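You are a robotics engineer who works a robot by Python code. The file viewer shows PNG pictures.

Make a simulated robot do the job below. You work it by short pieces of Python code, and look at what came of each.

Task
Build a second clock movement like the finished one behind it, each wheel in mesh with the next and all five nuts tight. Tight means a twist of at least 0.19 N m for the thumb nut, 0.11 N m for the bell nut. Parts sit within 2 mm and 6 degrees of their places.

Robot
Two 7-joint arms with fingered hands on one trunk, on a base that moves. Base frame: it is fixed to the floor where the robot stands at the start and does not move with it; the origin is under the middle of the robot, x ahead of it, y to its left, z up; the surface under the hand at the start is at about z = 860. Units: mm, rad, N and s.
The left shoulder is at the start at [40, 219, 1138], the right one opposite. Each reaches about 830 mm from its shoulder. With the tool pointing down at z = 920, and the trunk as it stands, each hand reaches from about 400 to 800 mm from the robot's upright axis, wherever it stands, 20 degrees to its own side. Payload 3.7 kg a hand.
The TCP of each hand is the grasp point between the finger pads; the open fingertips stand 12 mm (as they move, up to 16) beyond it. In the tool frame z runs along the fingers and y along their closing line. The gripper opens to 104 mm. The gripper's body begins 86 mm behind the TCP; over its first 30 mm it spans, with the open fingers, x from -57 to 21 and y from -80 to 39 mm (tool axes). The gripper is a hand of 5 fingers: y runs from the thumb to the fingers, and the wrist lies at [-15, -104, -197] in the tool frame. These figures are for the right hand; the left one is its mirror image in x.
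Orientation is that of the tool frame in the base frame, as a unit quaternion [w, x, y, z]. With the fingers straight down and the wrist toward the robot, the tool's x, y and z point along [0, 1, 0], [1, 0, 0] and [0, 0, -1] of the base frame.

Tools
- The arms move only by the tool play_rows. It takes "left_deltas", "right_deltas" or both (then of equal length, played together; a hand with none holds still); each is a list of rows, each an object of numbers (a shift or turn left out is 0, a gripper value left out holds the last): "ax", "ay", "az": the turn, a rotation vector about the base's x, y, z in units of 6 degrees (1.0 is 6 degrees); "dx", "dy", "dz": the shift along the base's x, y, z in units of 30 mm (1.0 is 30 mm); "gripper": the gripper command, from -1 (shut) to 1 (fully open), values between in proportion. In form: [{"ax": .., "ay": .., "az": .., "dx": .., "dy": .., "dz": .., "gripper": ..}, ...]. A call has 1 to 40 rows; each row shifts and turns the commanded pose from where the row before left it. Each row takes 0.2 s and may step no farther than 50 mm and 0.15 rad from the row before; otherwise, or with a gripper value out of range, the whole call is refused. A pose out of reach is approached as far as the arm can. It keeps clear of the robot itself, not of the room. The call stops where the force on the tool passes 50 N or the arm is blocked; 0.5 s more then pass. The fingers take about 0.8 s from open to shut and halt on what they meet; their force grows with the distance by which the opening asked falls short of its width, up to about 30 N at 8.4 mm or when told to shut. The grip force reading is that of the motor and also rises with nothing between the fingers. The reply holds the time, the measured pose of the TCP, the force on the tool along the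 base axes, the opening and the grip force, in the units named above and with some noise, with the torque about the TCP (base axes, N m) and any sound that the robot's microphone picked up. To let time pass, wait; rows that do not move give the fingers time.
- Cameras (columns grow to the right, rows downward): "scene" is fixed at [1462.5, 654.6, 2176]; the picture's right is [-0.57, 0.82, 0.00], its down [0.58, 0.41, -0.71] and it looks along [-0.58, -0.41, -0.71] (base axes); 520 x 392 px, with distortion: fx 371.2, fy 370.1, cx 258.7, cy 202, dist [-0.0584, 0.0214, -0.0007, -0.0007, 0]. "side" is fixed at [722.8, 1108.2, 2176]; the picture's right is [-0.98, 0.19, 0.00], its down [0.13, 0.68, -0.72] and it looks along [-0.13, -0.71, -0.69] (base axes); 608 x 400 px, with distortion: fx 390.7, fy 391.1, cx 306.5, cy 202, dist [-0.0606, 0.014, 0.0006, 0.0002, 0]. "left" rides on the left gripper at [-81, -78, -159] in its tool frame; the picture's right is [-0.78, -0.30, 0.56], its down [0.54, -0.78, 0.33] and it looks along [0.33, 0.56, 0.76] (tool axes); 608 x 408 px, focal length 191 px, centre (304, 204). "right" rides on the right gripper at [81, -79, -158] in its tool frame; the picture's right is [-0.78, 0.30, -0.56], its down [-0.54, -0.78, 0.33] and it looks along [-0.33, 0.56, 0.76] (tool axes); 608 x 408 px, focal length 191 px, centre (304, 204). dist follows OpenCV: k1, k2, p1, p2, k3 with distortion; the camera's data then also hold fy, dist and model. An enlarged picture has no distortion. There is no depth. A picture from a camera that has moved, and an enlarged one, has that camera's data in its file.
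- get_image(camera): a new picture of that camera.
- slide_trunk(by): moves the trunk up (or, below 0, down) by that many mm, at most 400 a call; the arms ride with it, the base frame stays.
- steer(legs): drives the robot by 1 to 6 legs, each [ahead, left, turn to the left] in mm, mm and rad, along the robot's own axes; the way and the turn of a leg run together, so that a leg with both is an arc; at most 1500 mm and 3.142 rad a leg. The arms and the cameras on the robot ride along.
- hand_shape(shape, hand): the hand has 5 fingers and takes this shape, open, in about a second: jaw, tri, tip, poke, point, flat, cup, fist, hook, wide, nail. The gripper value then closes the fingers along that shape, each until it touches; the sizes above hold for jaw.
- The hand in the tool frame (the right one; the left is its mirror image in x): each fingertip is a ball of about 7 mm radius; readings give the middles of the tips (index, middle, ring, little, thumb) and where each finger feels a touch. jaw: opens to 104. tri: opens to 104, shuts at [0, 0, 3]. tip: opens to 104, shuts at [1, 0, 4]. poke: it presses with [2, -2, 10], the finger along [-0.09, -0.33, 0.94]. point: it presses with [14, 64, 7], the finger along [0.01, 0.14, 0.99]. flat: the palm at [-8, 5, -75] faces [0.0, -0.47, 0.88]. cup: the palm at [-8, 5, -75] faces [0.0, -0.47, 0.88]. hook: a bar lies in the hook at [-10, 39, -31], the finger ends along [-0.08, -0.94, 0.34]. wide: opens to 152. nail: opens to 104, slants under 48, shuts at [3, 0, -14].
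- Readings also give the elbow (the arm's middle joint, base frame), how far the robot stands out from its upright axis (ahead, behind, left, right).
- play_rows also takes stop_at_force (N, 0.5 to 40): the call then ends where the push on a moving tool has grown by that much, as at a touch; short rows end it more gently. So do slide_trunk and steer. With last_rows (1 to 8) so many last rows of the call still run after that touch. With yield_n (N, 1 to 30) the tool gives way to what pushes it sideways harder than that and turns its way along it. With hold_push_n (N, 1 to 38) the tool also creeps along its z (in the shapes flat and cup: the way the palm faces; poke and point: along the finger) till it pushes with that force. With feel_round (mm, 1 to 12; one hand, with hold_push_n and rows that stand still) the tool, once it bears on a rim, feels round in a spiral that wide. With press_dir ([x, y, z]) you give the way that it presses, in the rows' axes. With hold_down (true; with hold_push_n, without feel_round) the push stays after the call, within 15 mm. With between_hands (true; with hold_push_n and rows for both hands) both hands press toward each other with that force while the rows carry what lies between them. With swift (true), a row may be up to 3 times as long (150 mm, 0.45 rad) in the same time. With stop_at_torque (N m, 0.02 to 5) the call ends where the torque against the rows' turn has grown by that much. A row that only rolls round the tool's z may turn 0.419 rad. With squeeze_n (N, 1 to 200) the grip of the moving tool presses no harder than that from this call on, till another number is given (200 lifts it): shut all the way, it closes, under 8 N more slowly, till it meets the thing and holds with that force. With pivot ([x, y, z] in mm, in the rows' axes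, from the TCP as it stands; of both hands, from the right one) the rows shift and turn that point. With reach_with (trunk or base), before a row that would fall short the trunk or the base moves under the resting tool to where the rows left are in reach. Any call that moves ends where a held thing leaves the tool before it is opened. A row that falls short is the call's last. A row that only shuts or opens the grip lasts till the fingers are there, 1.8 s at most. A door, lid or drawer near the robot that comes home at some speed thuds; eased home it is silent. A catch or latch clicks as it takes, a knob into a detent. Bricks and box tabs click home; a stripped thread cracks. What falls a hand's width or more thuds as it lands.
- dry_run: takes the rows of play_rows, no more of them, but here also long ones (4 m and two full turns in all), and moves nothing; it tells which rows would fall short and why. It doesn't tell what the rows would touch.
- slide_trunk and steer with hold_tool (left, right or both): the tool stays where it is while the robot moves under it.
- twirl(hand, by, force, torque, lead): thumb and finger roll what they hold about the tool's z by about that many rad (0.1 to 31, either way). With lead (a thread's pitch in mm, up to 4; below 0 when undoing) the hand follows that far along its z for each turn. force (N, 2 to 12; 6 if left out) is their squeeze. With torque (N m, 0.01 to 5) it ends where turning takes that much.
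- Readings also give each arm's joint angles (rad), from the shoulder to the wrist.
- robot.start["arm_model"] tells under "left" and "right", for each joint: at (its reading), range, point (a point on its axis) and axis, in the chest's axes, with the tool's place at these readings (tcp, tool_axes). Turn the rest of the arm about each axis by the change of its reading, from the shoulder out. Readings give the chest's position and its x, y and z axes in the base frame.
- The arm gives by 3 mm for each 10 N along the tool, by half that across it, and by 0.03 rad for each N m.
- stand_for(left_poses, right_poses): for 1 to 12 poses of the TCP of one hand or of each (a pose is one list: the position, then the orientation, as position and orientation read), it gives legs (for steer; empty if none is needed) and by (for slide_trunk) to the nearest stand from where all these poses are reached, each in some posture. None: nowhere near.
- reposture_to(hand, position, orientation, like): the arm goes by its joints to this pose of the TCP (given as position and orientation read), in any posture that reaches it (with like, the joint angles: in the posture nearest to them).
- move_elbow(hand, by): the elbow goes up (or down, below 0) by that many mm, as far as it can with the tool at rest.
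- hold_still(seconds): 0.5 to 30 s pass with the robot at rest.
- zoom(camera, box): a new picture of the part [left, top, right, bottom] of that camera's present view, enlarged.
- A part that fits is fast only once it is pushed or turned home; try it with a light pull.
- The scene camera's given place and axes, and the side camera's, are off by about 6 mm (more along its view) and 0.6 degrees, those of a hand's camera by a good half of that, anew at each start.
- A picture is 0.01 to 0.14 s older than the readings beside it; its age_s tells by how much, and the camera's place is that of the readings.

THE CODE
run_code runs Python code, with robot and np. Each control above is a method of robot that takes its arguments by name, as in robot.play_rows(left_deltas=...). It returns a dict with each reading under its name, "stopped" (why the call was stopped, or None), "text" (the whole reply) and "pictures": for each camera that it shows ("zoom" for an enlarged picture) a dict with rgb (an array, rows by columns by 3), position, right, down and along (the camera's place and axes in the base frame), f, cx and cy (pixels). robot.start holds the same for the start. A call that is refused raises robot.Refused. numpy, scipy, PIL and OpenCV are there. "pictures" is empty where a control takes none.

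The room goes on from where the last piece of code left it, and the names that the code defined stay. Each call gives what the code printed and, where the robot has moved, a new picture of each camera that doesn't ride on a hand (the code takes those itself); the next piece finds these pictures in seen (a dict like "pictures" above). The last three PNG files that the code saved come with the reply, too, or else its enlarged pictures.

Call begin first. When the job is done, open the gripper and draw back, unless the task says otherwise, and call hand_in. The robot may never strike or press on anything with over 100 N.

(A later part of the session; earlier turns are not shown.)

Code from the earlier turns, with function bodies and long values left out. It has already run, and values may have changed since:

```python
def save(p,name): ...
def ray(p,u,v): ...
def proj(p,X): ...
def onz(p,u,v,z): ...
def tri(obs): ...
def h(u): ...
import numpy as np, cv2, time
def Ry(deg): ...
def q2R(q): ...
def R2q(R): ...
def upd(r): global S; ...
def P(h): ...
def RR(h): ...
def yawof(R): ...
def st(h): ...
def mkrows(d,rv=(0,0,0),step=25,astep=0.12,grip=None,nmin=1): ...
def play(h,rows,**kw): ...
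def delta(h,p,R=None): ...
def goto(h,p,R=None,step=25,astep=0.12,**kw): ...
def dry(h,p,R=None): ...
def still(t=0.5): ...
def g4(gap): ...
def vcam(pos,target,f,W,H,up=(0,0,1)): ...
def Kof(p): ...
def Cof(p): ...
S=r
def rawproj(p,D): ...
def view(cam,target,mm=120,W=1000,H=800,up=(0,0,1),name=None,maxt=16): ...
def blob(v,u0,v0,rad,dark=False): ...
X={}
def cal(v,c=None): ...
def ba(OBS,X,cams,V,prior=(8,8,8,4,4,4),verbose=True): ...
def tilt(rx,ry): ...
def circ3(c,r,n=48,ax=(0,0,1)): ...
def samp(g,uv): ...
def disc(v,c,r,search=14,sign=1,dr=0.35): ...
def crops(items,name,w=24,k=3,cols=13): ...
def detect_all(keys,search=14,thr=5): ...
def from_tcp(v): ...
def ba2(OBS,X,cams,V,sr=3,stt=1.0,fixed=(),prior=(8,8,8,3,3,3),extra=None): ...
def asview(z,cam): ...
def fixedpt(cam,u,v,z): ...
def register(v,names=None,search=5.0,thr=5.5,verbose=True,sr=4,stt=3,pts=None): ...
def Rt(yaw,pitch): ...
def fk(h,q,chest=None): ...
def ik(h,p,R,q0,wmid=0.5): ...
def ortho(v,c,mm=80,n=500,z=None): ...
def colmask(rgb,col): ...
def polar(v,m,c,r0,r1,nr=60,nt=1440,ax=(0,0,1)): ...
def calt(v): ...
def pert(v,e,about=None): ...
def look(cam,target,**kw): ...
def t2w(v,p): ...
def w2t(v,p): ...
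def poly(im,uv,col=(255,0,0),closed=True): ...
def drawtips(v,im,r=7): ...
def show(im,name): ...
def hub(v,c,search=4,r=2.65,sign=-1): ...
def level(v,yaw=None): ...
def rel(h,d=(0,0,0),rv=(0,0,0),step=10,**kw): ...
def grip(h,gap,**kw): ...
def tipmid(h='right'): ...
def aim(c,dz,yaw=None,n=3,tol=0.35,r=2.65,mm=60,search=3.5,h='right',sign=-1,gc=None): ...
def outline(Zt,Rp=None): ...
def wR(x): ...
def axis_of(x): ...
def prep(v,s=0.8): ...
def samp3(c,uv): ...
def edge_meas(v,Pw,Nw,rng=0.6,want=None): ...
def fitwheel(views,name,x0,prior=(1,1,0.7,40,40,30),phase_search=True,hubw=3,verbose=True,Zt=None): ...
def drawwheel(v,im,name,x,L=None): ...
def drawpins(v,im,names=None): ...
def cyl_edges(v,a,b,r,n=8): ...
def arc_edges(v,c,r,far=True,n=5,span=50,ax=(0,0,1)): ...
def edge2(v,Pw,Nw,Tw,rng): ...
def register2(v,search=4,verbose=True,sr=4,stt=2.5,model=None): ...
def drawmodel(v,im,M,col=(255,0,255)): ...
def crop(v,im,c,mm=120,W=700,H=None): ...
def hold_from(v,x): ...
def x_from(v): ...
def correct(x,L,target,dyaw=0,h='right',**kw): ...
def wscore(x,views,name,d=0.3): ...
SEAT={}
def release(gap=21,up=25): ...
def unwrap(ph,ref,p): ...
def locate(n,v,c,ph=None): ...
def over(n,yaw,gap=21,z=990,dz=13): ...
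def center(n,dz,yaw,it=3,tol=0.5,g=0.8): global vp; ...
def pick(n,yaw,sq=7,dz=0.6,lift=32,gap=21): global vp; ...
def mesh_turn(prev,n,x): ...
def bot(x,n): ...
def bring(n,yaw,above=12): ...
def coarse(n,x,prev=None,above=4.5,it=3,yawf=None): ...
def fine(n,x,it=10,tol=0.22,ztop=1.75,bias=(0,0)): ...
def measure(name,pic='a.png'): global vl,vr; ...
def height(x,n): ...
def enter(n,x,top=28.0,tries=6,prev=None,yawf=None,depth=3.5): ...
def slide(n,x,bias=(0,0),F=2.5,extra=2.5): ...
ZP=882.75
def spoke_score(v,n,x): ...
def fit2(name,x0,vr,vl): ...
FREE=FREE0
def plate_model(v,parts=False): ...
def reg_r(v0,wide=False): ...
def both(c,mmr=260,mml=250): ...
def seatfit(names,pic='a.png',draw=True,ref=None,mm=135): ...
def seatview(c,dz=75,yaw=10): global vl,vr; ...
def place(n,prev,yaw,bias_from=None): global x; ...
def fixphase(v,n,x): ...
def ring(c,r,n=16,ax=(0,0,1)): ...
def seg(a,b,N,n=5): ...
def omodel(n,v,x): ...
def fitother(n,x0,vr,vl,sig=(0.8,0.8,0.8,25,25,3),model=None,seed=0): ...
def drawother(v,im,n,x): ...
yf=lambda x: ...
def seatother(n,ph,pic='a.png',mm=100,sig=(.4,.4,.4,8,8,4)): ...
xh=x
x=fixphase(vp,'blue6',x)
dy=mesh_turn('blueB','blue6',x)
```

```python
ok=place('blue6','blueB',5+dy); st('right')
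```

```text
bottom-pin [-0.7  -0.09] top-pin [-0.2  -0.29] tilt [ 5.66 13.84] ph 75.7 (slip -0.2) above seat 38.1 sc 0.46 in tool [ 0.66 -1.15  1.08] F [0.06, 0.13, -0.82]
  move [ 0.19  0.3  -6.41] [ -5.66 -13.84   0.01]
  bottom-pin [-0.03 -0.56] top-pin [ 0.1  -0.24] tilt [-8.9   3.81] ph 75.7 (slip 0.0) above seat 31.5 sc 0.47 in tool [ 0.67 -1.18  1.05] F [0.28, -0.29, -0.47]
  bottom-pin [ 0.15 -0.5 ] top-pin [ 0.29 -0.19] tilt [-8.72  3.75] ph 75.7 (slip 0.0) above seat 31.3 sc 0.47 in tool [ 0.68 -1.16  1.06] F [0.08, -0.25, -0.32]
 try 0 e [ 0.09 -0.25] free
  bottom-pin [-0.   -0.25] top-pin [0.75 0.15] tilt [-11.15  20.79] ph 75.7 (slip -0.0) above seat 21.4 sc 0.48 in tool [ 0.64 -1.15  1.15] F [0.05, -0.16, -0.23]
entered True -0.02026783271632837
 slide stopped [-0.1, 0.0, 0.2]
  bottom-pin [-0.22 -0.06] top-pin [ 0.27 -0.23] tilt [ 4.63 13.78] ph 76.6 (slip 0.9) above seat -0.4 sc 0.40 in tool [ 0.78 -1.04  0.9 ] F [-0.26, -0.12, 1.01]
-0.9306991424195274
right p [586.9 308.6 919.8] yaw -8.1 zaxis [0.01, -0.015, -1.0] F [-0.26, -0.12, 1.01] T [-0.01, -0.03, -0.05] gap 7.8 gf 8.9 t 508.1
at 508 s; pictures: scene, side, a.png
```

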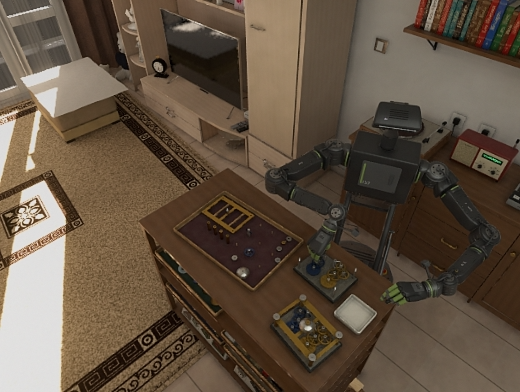

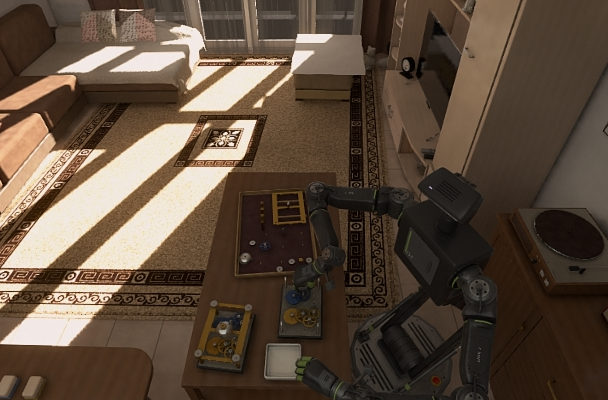

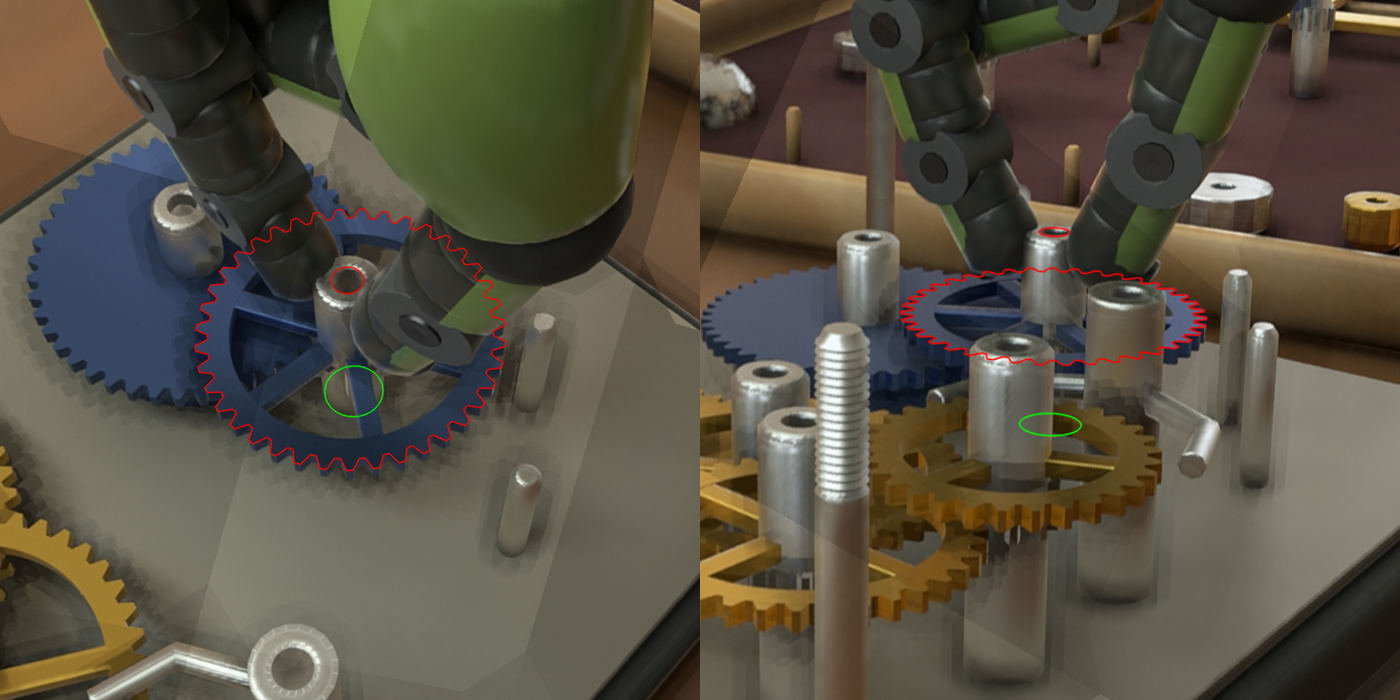

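```python
FREE.discard('B2'); xh=x
release(gap=18,up=40); seatview(x[:3]); seatfit(['blueB','blue6'],pic='b.png',ref=xh[5])
x=pick('blue4',-12,sq=9); x=fixphase(vp,'blue4',x); hold_from(vp,x); dy=mesh_turn('blue6','blue4',x); print(x,dy,unwrap(-12+dy,-20,36))
```

```text
blueB top-place [-0.39 -0.21 -0.29] tilt [-1.72  1.8 ] phase 169.87 score 1.04
blue6 top-place [-0.16 -0.07 -0.28] tilt [-0.33  0.83] phase 76.37 score 1.06
  mesh blueB blue6 -1.2
  center [702.    36.81 906.7    1.44   1.37  88.62] sc 8.0 d [ 0.86 -0.62 -9.49] rv [ 2.86  3.92 -1.83]
  center [700.28  37.82 907.37   1.58  -0.05  88.62] sc 7.7 d [ 0.61 -1.09 -0.39] rv [ 2.96  4.76 -1.68]
  center [700.27  37.82 907.38   1.64  -0.17  88.62] sc 7.7 d [  0.61  -1.09 -11.78] rv [ 2.96  4.76 -1.68]
  center [701.31  36.55 907.58   1.03  -0.78  88.6 ] sc 6.8 d [ 0.06  0.51 -0.26] rv [ 1.89  4.46 -0.97]
  touch [[1.3, 5.2, 3.8], None, None, None, [1.3, -5.4, 2.8]]
right p [701.2  38.2 940.5] yaw -11.9 zaxis [0.005, -0.003, -1.0] F [0.03, -0.12, -0.15] T [0.02, 0.01, 0.0] gap 7.5 gf 9.1 t 530.8
fit blue4 [699.92  38.76 938.95  -9.7   17.21  88.8 ] n [131, 15] med 0.03 score 0.65
  moved in hand [ -1.16   1.55   0.21 -11.73  17.15   0.19]
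[699.92  38.76 938.95  -9.7   17.21  88.8 ] -7.775149325591045 -19.775149325591045
at 531 s; pictures: scene, side, b.png, a.png
```

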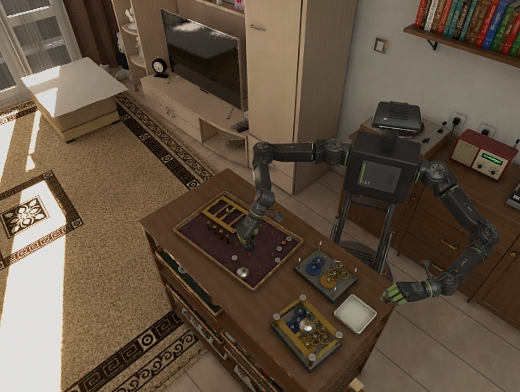

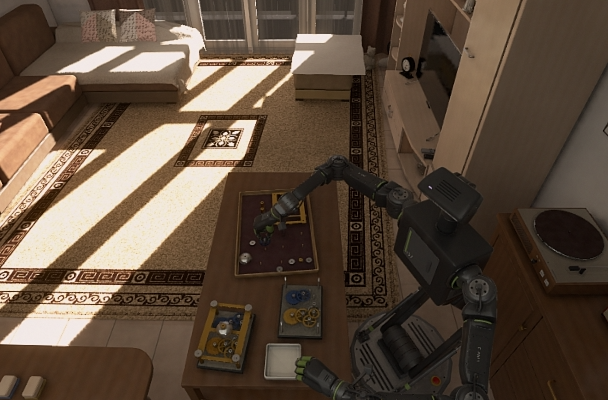

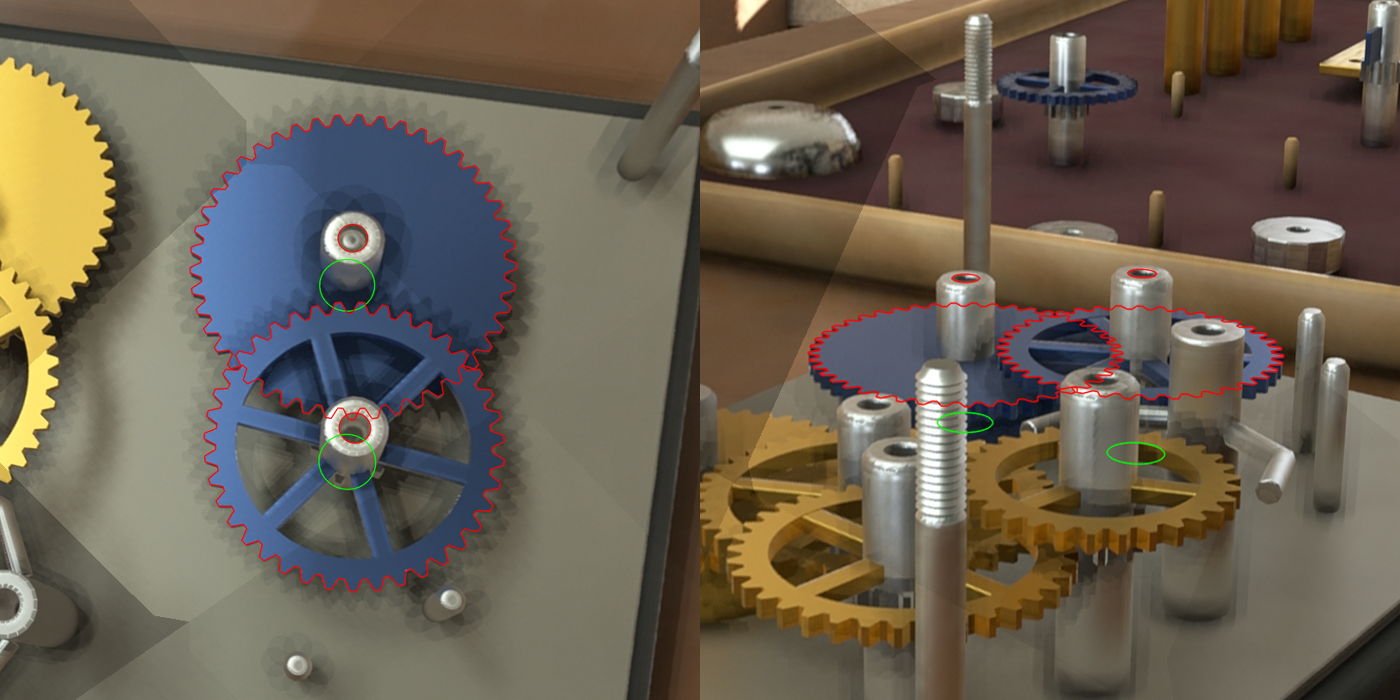

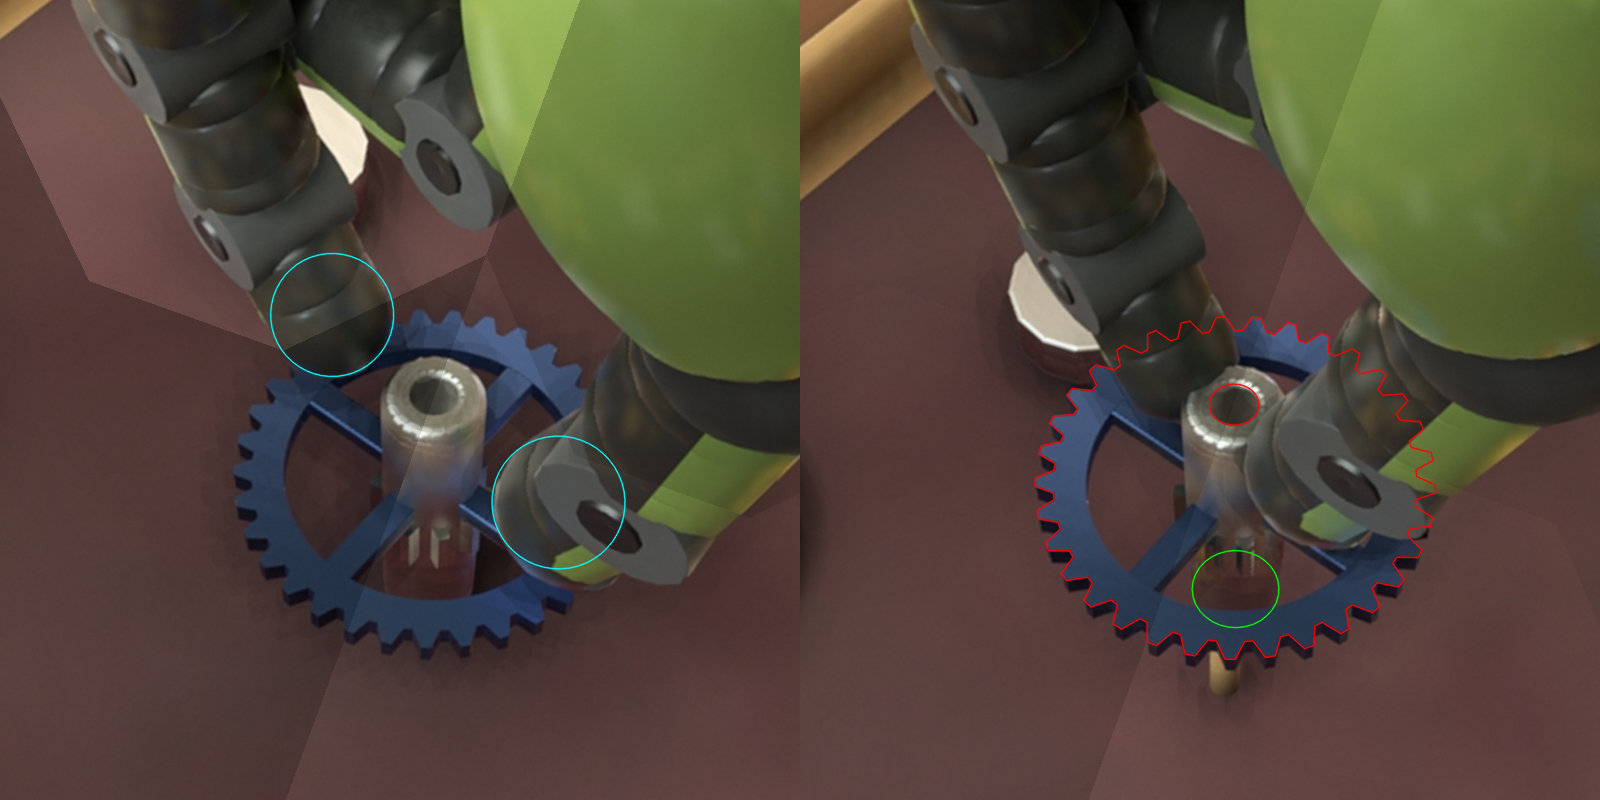

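```python
ok=place('blue4','blue6',-19.8); st('right')
```

```text
bottom-pin [-2.21  1.9 ] top-pin [-0.51  2.48] tilt [-13.89  40.45] ph 76.8 (slip -4.2) above seat 36.4 sc 0.63 in tool [ 2.91 -1.49  0.68] F [0.24, 0.07, -0.58]
  move [ 0.73 -2.45 -4.68] [ 13.89 -40.45  74.53]
  bottom-pin [-0.35 -0.51] top-pin [-0.31 -0.42] tilt [-2.29  0.88] ph 81.5 (slip 0.5) above seat 31.3 sc 0.67 in tool [ 2.84 -1.39  0.73] F [0.29, -0.21, -0.55]
  bottom-pin [-0.19 -0.3 ] top-pin [-0.15 -0.15] tilt [-3.36  0.91] ph 81.5 (slip -0.0) above seat 31.0 sc 0.67 in tool [ 2.88 -1.4   0.74] F [-0.06, 0.2, -0.56]
 try 0 e [-0.09 -0.14] free
  bottom-pin [-0.17 -0.17] top-pin [-0.15 -0.26] tilt [2.11 0.48] ph 81.4 (slip 0.0) above seat 22.9 sc 0.65 in tool [ 2.9  -1.44  0.64] F [0.28, 0.1, -0.61]
entered True -0.42927992602135134
 slide stopped [1.3, -0.3, 2.3]
  bottom-pin [-0.43 -0.01] top-pin [-0.49  0.2 ] tilt [-4.87 -1.37] ph 81.7 (slip 0.3) above seat 0.1 sc 0.61 in tool [ 2.94 -1.18 -0.13] F [0.29, -0.37, 2.04]
-0.6660879345372024
right p [557.4 292.8 925.2] yaw -15.5 zaxis [0.041, 0.021, -0.999] F [0.29, -0.37, 2.04] T [-0.02, 0.0, -0.03] gap 7.0 gf 5.6 t 552.8
at 553 s; pictures: scene, side, a.png
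```

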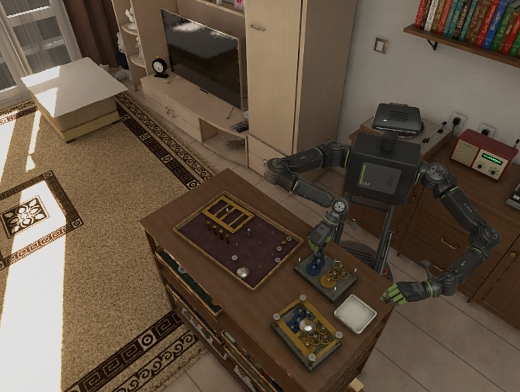

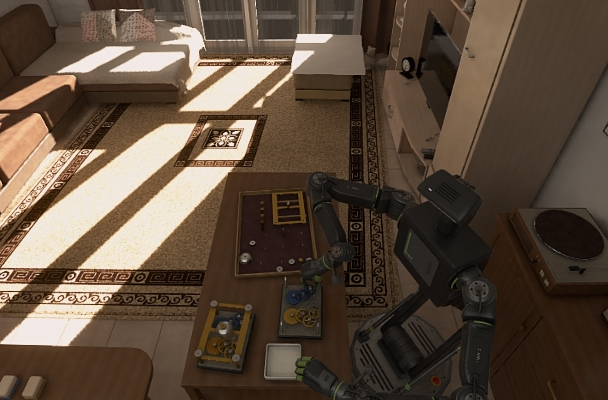

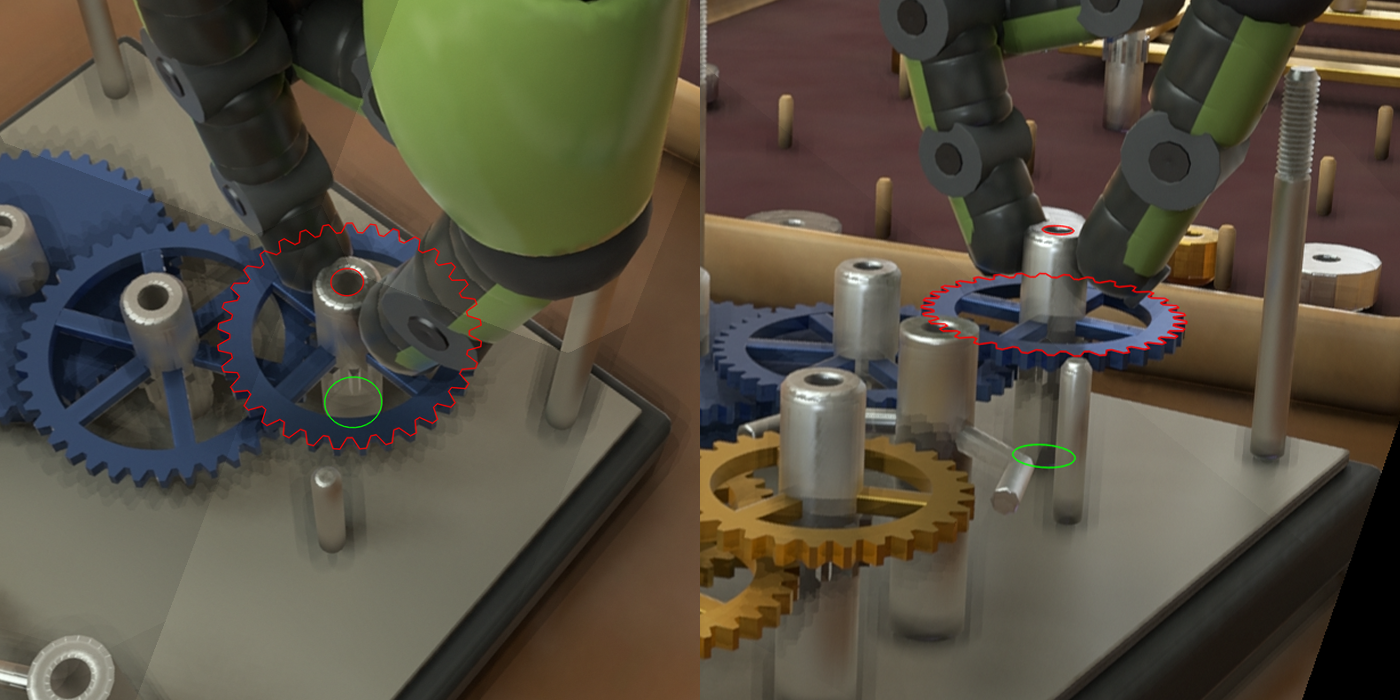

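```python
FREE.discard('B3'); xh=x
release(gap=17,up=45); seatview(x[:3]); seatfit(['blueB','blue6','blue4'],pic='b.png',ref=xh[5],mm=150)
over('fly',-5); vp=look('right',X['fly']-[0,0,15],mm=75,W=750,H=750); cf,sc,uv=hub(vp,X['fly']); print(cf,sc)
FT=1.1;best=None
for FZ0 in (7,8,9,10):
  for FZ1 in (18,19,20):
    for FR in (16,17,18):
        xx=np.r_[cf,0,0,84.9]; Pw,Nw,Tw=omodel('fly',vp,xx); a=proj(vp,Pw); t=proj(vp,Pw+Tw*.1)-a; t/=np.linalg.norm(t,axis=1)[:,None]; nn=np.stack([-t[:,1],t[:,0]],1); c_=prep(vp)
        q=np.tanh(np.linalg.norm(samp3(c_,a+3*nn)-samp3(c_,a-3*nn),axis=1)/22).mean()
        if best is None or q>best[0]: best=(q,FZ0,FZ1,FR)
print(best); q,FZ0,FZ1,FR=best
xf,q=fitother('fly',np.r_[cf,0,0,84.9],vp,None,sig=(.3,.3,.3,4,4,2)); print(xf,q)
im=vp['rgb'].copy(); drawother(vp,im,'fly',xf)
vv=look('left',X['fly']-[0,0,22],mm=75,W=750,H=750); show(np.hstack([im,vv['rgb']]),'a.png')
```

```text
blueB top-place [-0.45 -0.19 -0.16] tilt [-2.45  1.33] phase 169.86 score 1.00
blue6 top-place [-0.19 -0.07 -0.14] tilt [-0.93  0.96] phase 76.39 score 0.70
blue4 top-place [-0.01 -0.23 -1.3 ] tilt [4.42 3.18] phase 81.80 score 1.00
  mesh blueB blue6 -1.1
  mesh blue6 blue4 -0.8
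[612.09 -28.96 913.6 ] 8.290103912353516
(np.float32(0.6602667), 7, 18, 17)
[612.18 -29.07 913.66  -2.88   0.82  86.13] 0.64422417
at 566 s; pictures: scene, side, b.png, a.png
```

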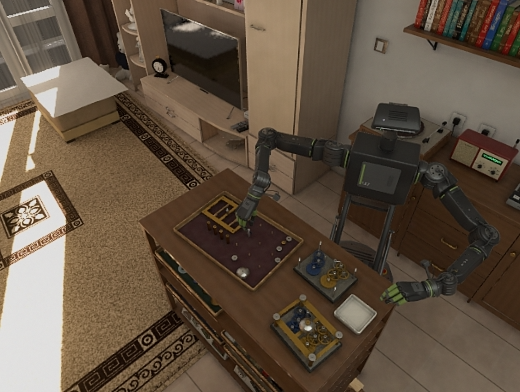

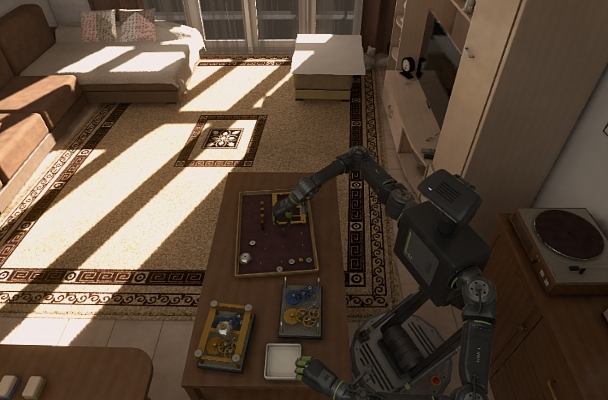

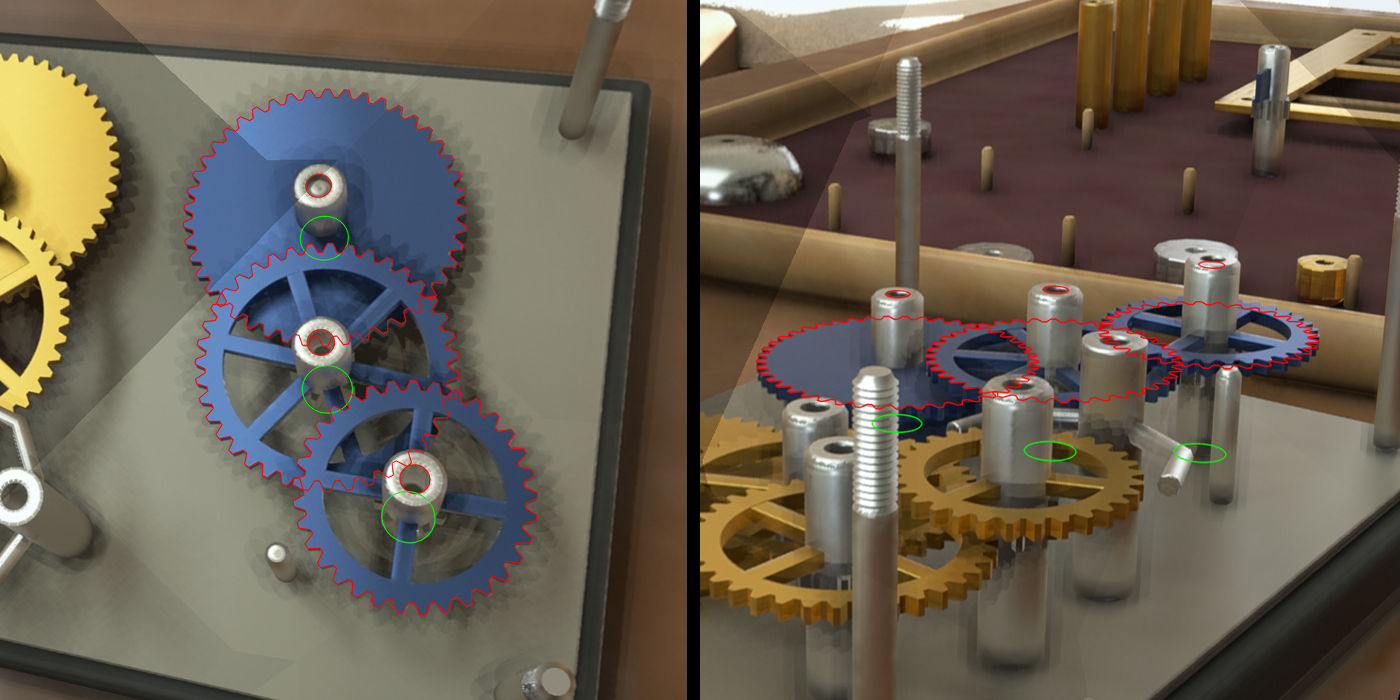

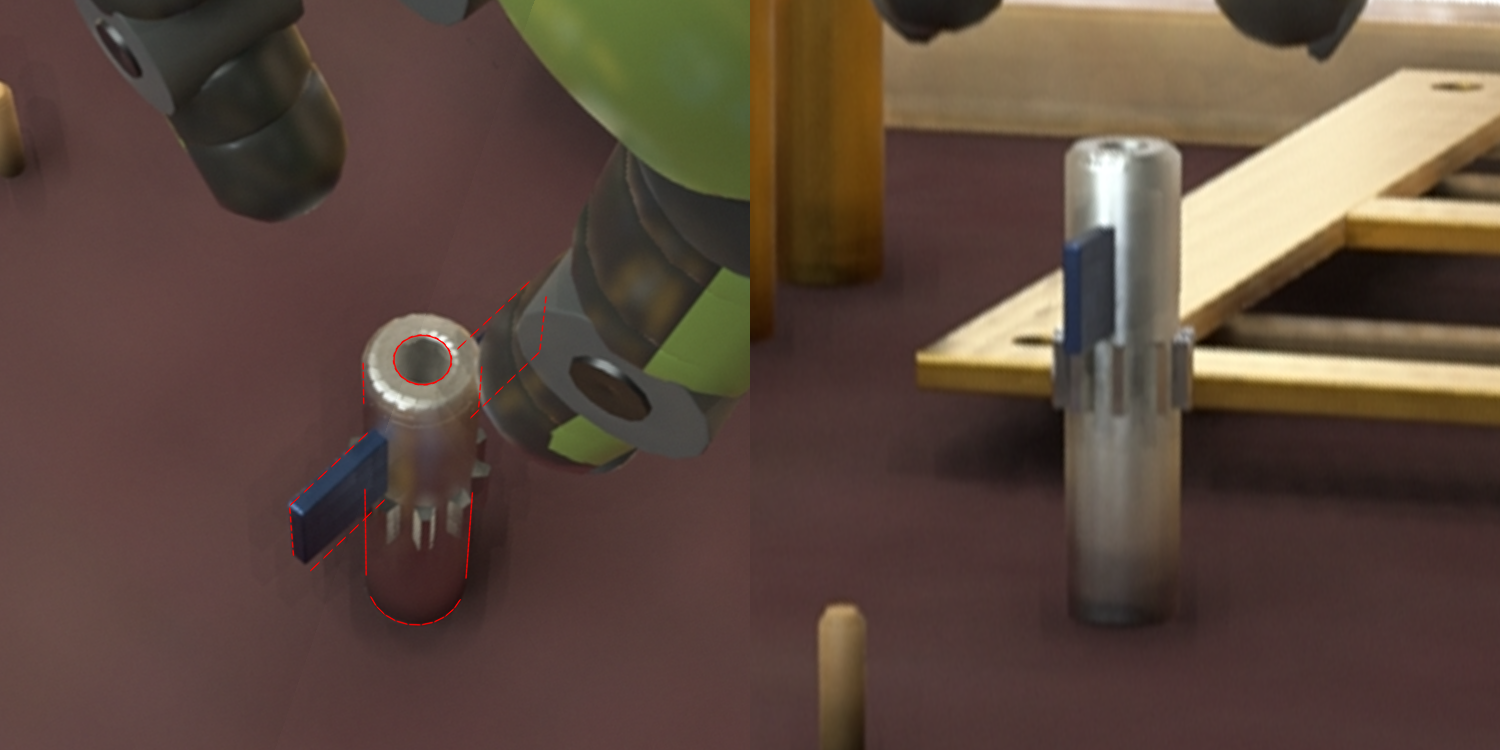

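```python
SEAT['blue4'][2]=ZP+42-0.15
best=None;xx=np.r_[xf[:3],0,0,84.9]
for FT in (0.7,0.85,1.0):
 for FZ0 in (7,7.5,8,8.5):
  for FZ1 in (16.5,17,17.5,18):
    for FR in (16.5,17,17.5):
        Pw,Nw,Tw=omodel('fly',vp,xx); a=proj(vp,Pw); t=proj(vp,Pw+Tw*.1)-a; t/=np.linalg.norm(t,axis=1)[:,None]; nn=np.stack([-t[:,1],t[:,0]],1)
        q=np.linalg.norm(samp3(c_,a+1.5*nn)-samp3(c_,a-1.5*nn),axis=1)[-36:-18].mean()
        if best is None or q>best[0]: best=(q,FT,FZ0,FZ1,FR)
print(best); q,FT,FZ0,FZ1,FR=best
print(fitother('fly',xx,vp,None,sig=(.3,.3,.3,4,4,2)))
x=pick('fly',-5,sq=8,dz=0.8)
x0=x_from(vp); x0[3:5]=[0,20]; best=None
for y0 in (73,79,85,91,97):
    x0[5]=y0; xx,q=fitother('fly',x0,vp,None,sig=(.5,.5,.3,20,20,3)); print(xx,q)
    if best is None or q>best[0]: best=(q,xx)
x=best[1]; hold_from(vp,x); im=vp['rgb'].copy(); drawother(vp,im,'fly',x); show(im,'b.png'); dy=mesh_turn('blue4','fly',x); print(dy)
```

```text
(np.float32(30.397514), 0.7, 7, 18, 17)
(array([612.19, -29.1 , 913.62,  -2.42,   1.14,  84.57]), np.float32(0.6799876))
  center [612.46 -29.72 913.6    0.     0.     0.  ] sc 8.1 d [ 1.52  0.2  -9.34] rv [-3.76  2.61 -1.69]
  center [613.02 -28.85 913.6    0.     0.     0.  ] sc 7.7 d [-0.18 -0.65 -0.45] rv [-5.94  1.14 -2.63]
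  center [613.06 -28.82 913.6    0.     0.     0.  ] sc 7.6 d [ -0.14  -0.61 -11.65] rv [-5.94  1.14 -2.63]
  center [613.64 -29.87 913.6    0.     0.     0.  ] sc 6.4 d [0.94 0.36 0.23] rv [-3.88  1.7  -2.79]
  center [613.55 -28.95 913.6    0.     0.     0.  ] sc 6.3 d [ 0.27  0.   -0.38] rv [-5.67  1.21 -1.21]
  touch [[0.9, 5.6, 3.6], None, None, None, [1.2, -6.2, 3.5]]
right p [615.9 -30.3 947.8] yaw -4.9 zaxis [0.0, 0.003, -1.0] F [0.31, 0.08, -0.31] T [-0.02, -0.03, -0.02] gap 6.6 gf 7.8 t 581.0
  moved in hand [-0.33 -0.57  0.    0.    0.    0.  ]
[614.49 -29.65 945.51  15.5   18.75  79.75] 0.6818619
[614.49 -29.65 945.5   15.52  18.93  79.74] 0.68220437
[614.49 -29.65 945.51  15.62  18.96  79.77] 0.6818328
[614.49 -29.64 945.52  15.44  18.86  79.75] 0.6820937
[614.55 -29.67 945.49  15.31  19.6   96.23] 0.5785444
-4.82172868007261
at 581 s; pictures: scene, side, a.png, b.png
```

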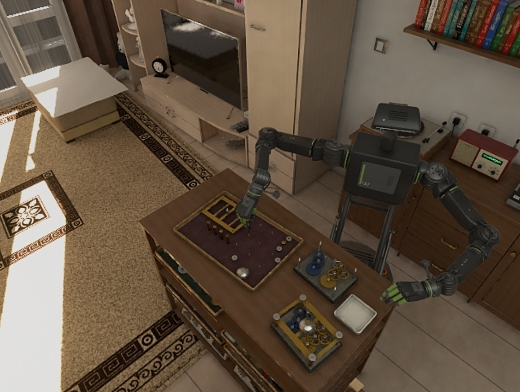

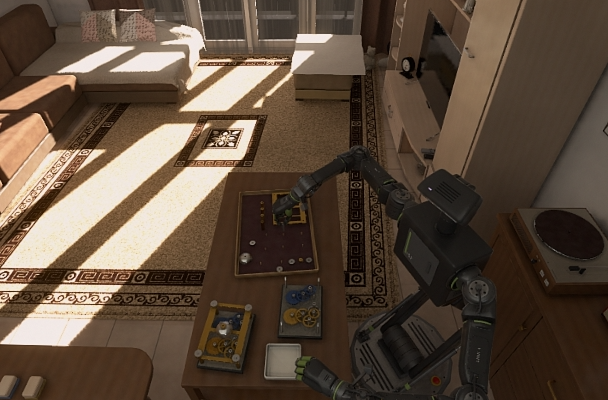

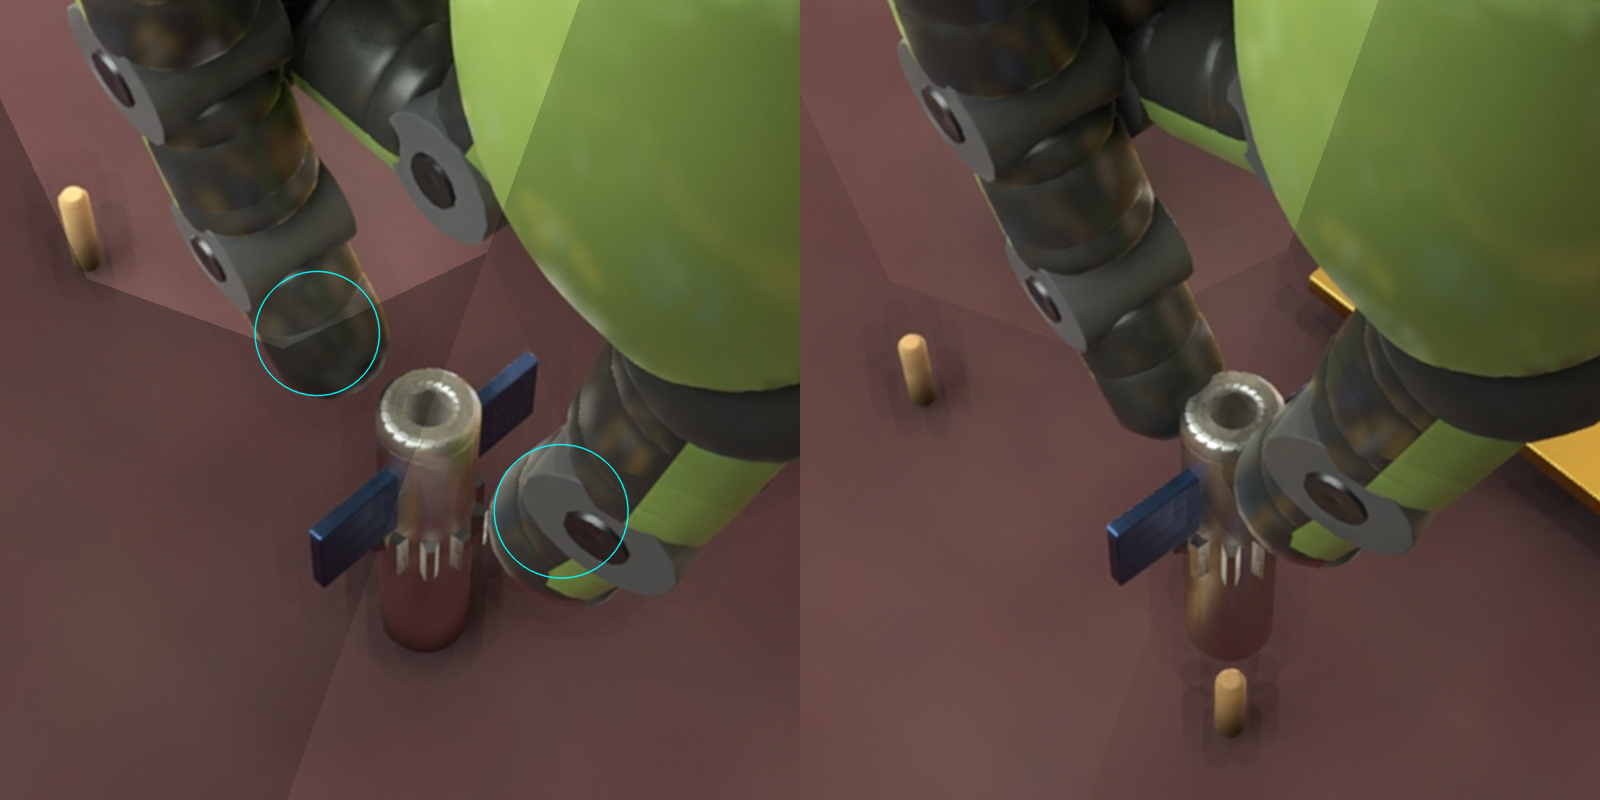

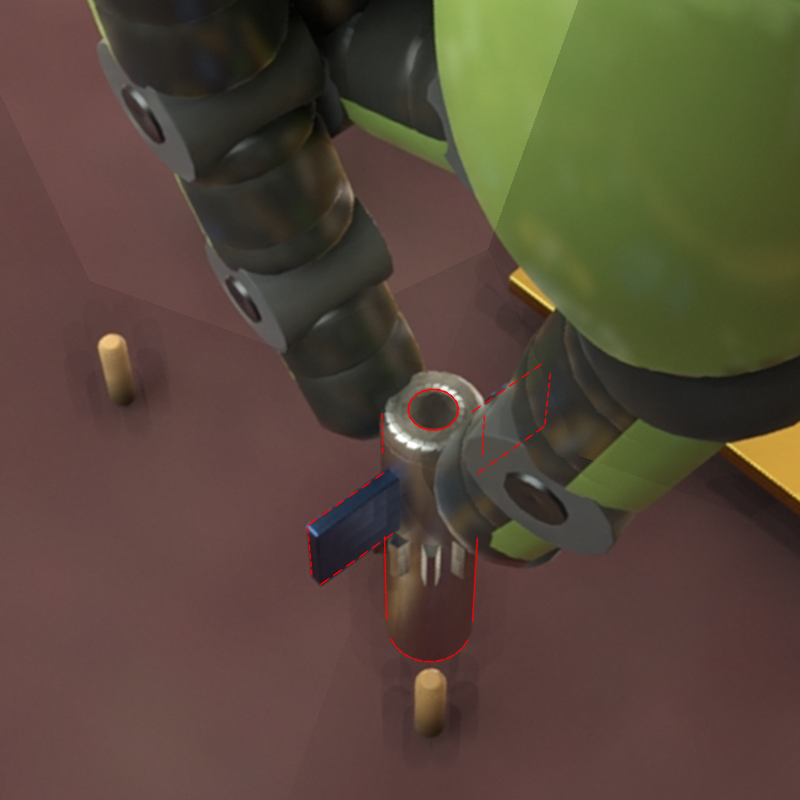

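```python
ok=place('fly','blue4',-5+dy); st('right')
```

```text
bottom-pin [-1.49  1.2 ] top-pin [-0.27  0.35] tilt [17.66 25.29] ph 74.9 (slip 0.1) above seat 37.8 sc 1.43 in tool [ 0.58 -0.68 -0.08] F [-0.06, -0.11, -0.38]
  move [ 0.27 -0.35 -6.  ] [-17.66 -25.29  -0.16]
  bottom-pin [ 0.31 -0.22] top-pin [-0.35  0.12] tilt [ -6.99 -13.8 ] ph 73.1 (slip -1.8) above seat 31.6 sc 1.42 in tool [ 0.92 -1.02  0.17] F [0.11, 0.24, -0.6]
  move [ 0.39 -0.09  0.11] [ 6.99 13.8  31.28]
  bottom-pin [ 0.67 -0.49] top-pin [ 0.22 -0.47] tilt [-0.38 -9.44] ph 74.4 (slip -0.3) above seat 31.5 sc 1.37 in tool [ 0.93 -1.    0.23] F [-0.23, -0.19, 0.05]
  bottom-pin [0.02 0.73] top-pin [-0.39  0.7 ] tilt [ 0.57 -8.52] ph 74.5 (slip 0.1) above seat 30.5 sc 1.39 in tool [ 0.97 -1.07  0.05] F [-0.2, 0.03, -0.21]
 try 0 e [-0.04  0.42] free
  bottom-pin [-0.49  0.43] top-pin [-0.87  0.46] tilt [-0.63 -8.07] ph 75.5 (slip 1.0) above seat 23.3 sc 1.38 in tool [ 0.77 -0.91 -0.14] F [-0.1, -0.12, 0.06]
entered True -0.6172450381043006
 slide stopped [0.6, -0.1, 0.7]
  bottom-pin [-0.24 -0.34] top-pin [0.35 0.11] tilt [-9.28 12.16] ph 74.6 (slip -0.9) above seat -0.6 sc 1.34 in tool [ 0.32 -0.46  0.4 ] F [-0.09, -0.82, 1.06]
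0.3080831777909623
right p [546.8 320.9 929.1] yaw -8.4 zaxis [0.019, -0.013, -1.0] F [-0.09, -0.82, 1.06] T [-0.01, 0.01, 0.0] gap 5.6 gf 7.6 t 604.0
at 604 s; pictures: scene, side, a.png
```

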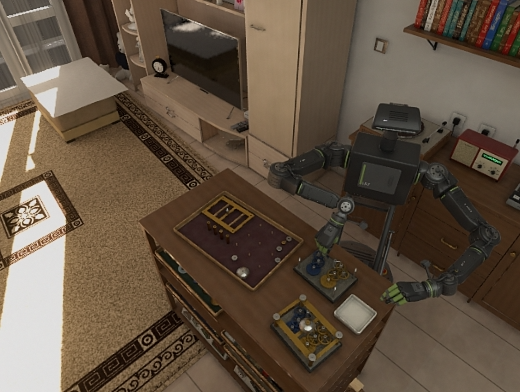

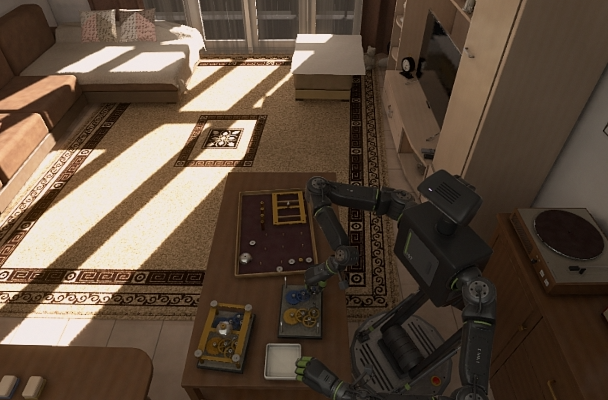

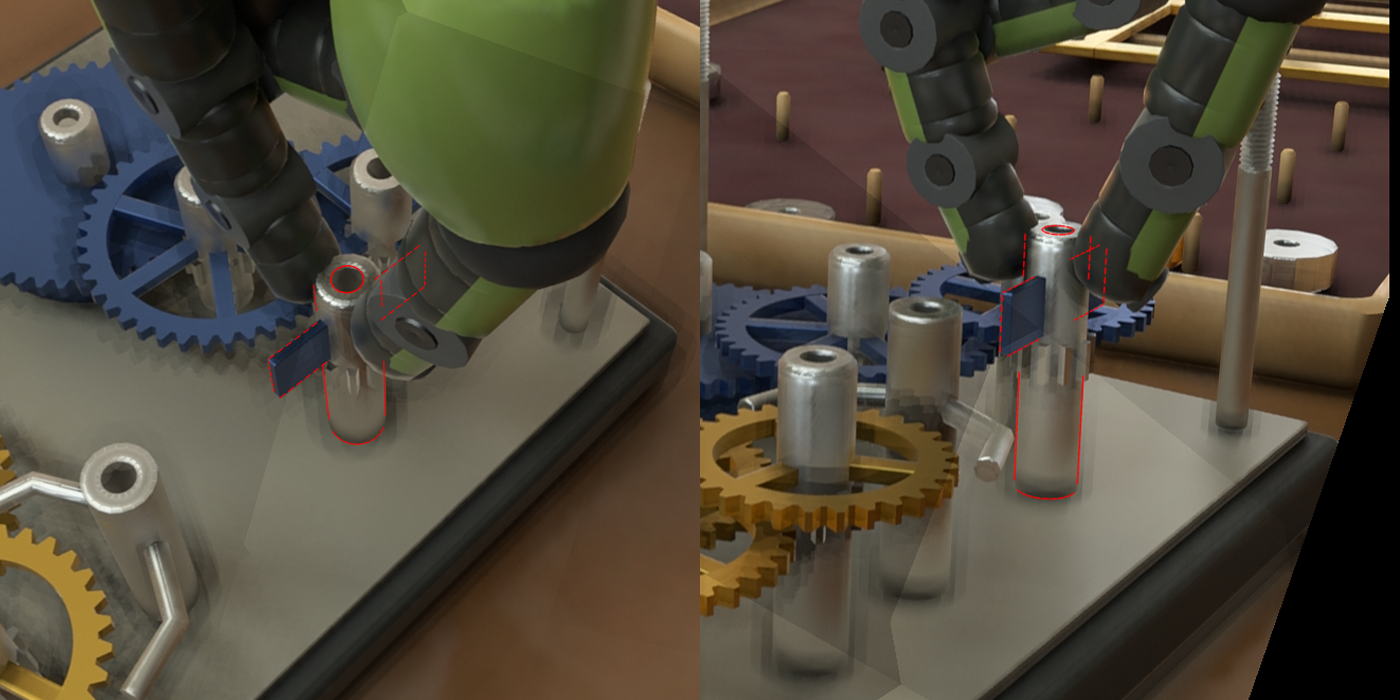

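```python
rel('right',[0,0,0.4],[0,0,np.radians(3)]); still()
FREE.discard('FL'); release(gap=17,up=40); seatview(x[:3]); seatfit(['blueB','blue6','blue4'],pic='b.png',mm=150); seatother('fly',77.6); print(mesh_turn('blue4','fly',SEAT['fly']))
```

```text
blueB top-place [-0.29 -0.21 -0.49] tilt [-2.08  2.19] phase 169.88 score 0.99
blue6 top-place [-0.08 -0.11 -0.54] tilt [-0.66 -0.45] phase 76.39 score 0.72
blue4 top-place [-0.03 -0.33 -1.05] tilt [ 6.07 -0.65] phase 81.83 score 0.95
  mesh blueB blue6 -1.4
  mesh blue6 blue4 -1.7
fly top-place [-0.05 -0.24 -0.59] tilt [5.69 4.92] yaw 77.4 sc 1.53
-2.5032704465748736
at 613 s; pictures: scene, side, b.png, a.png
```

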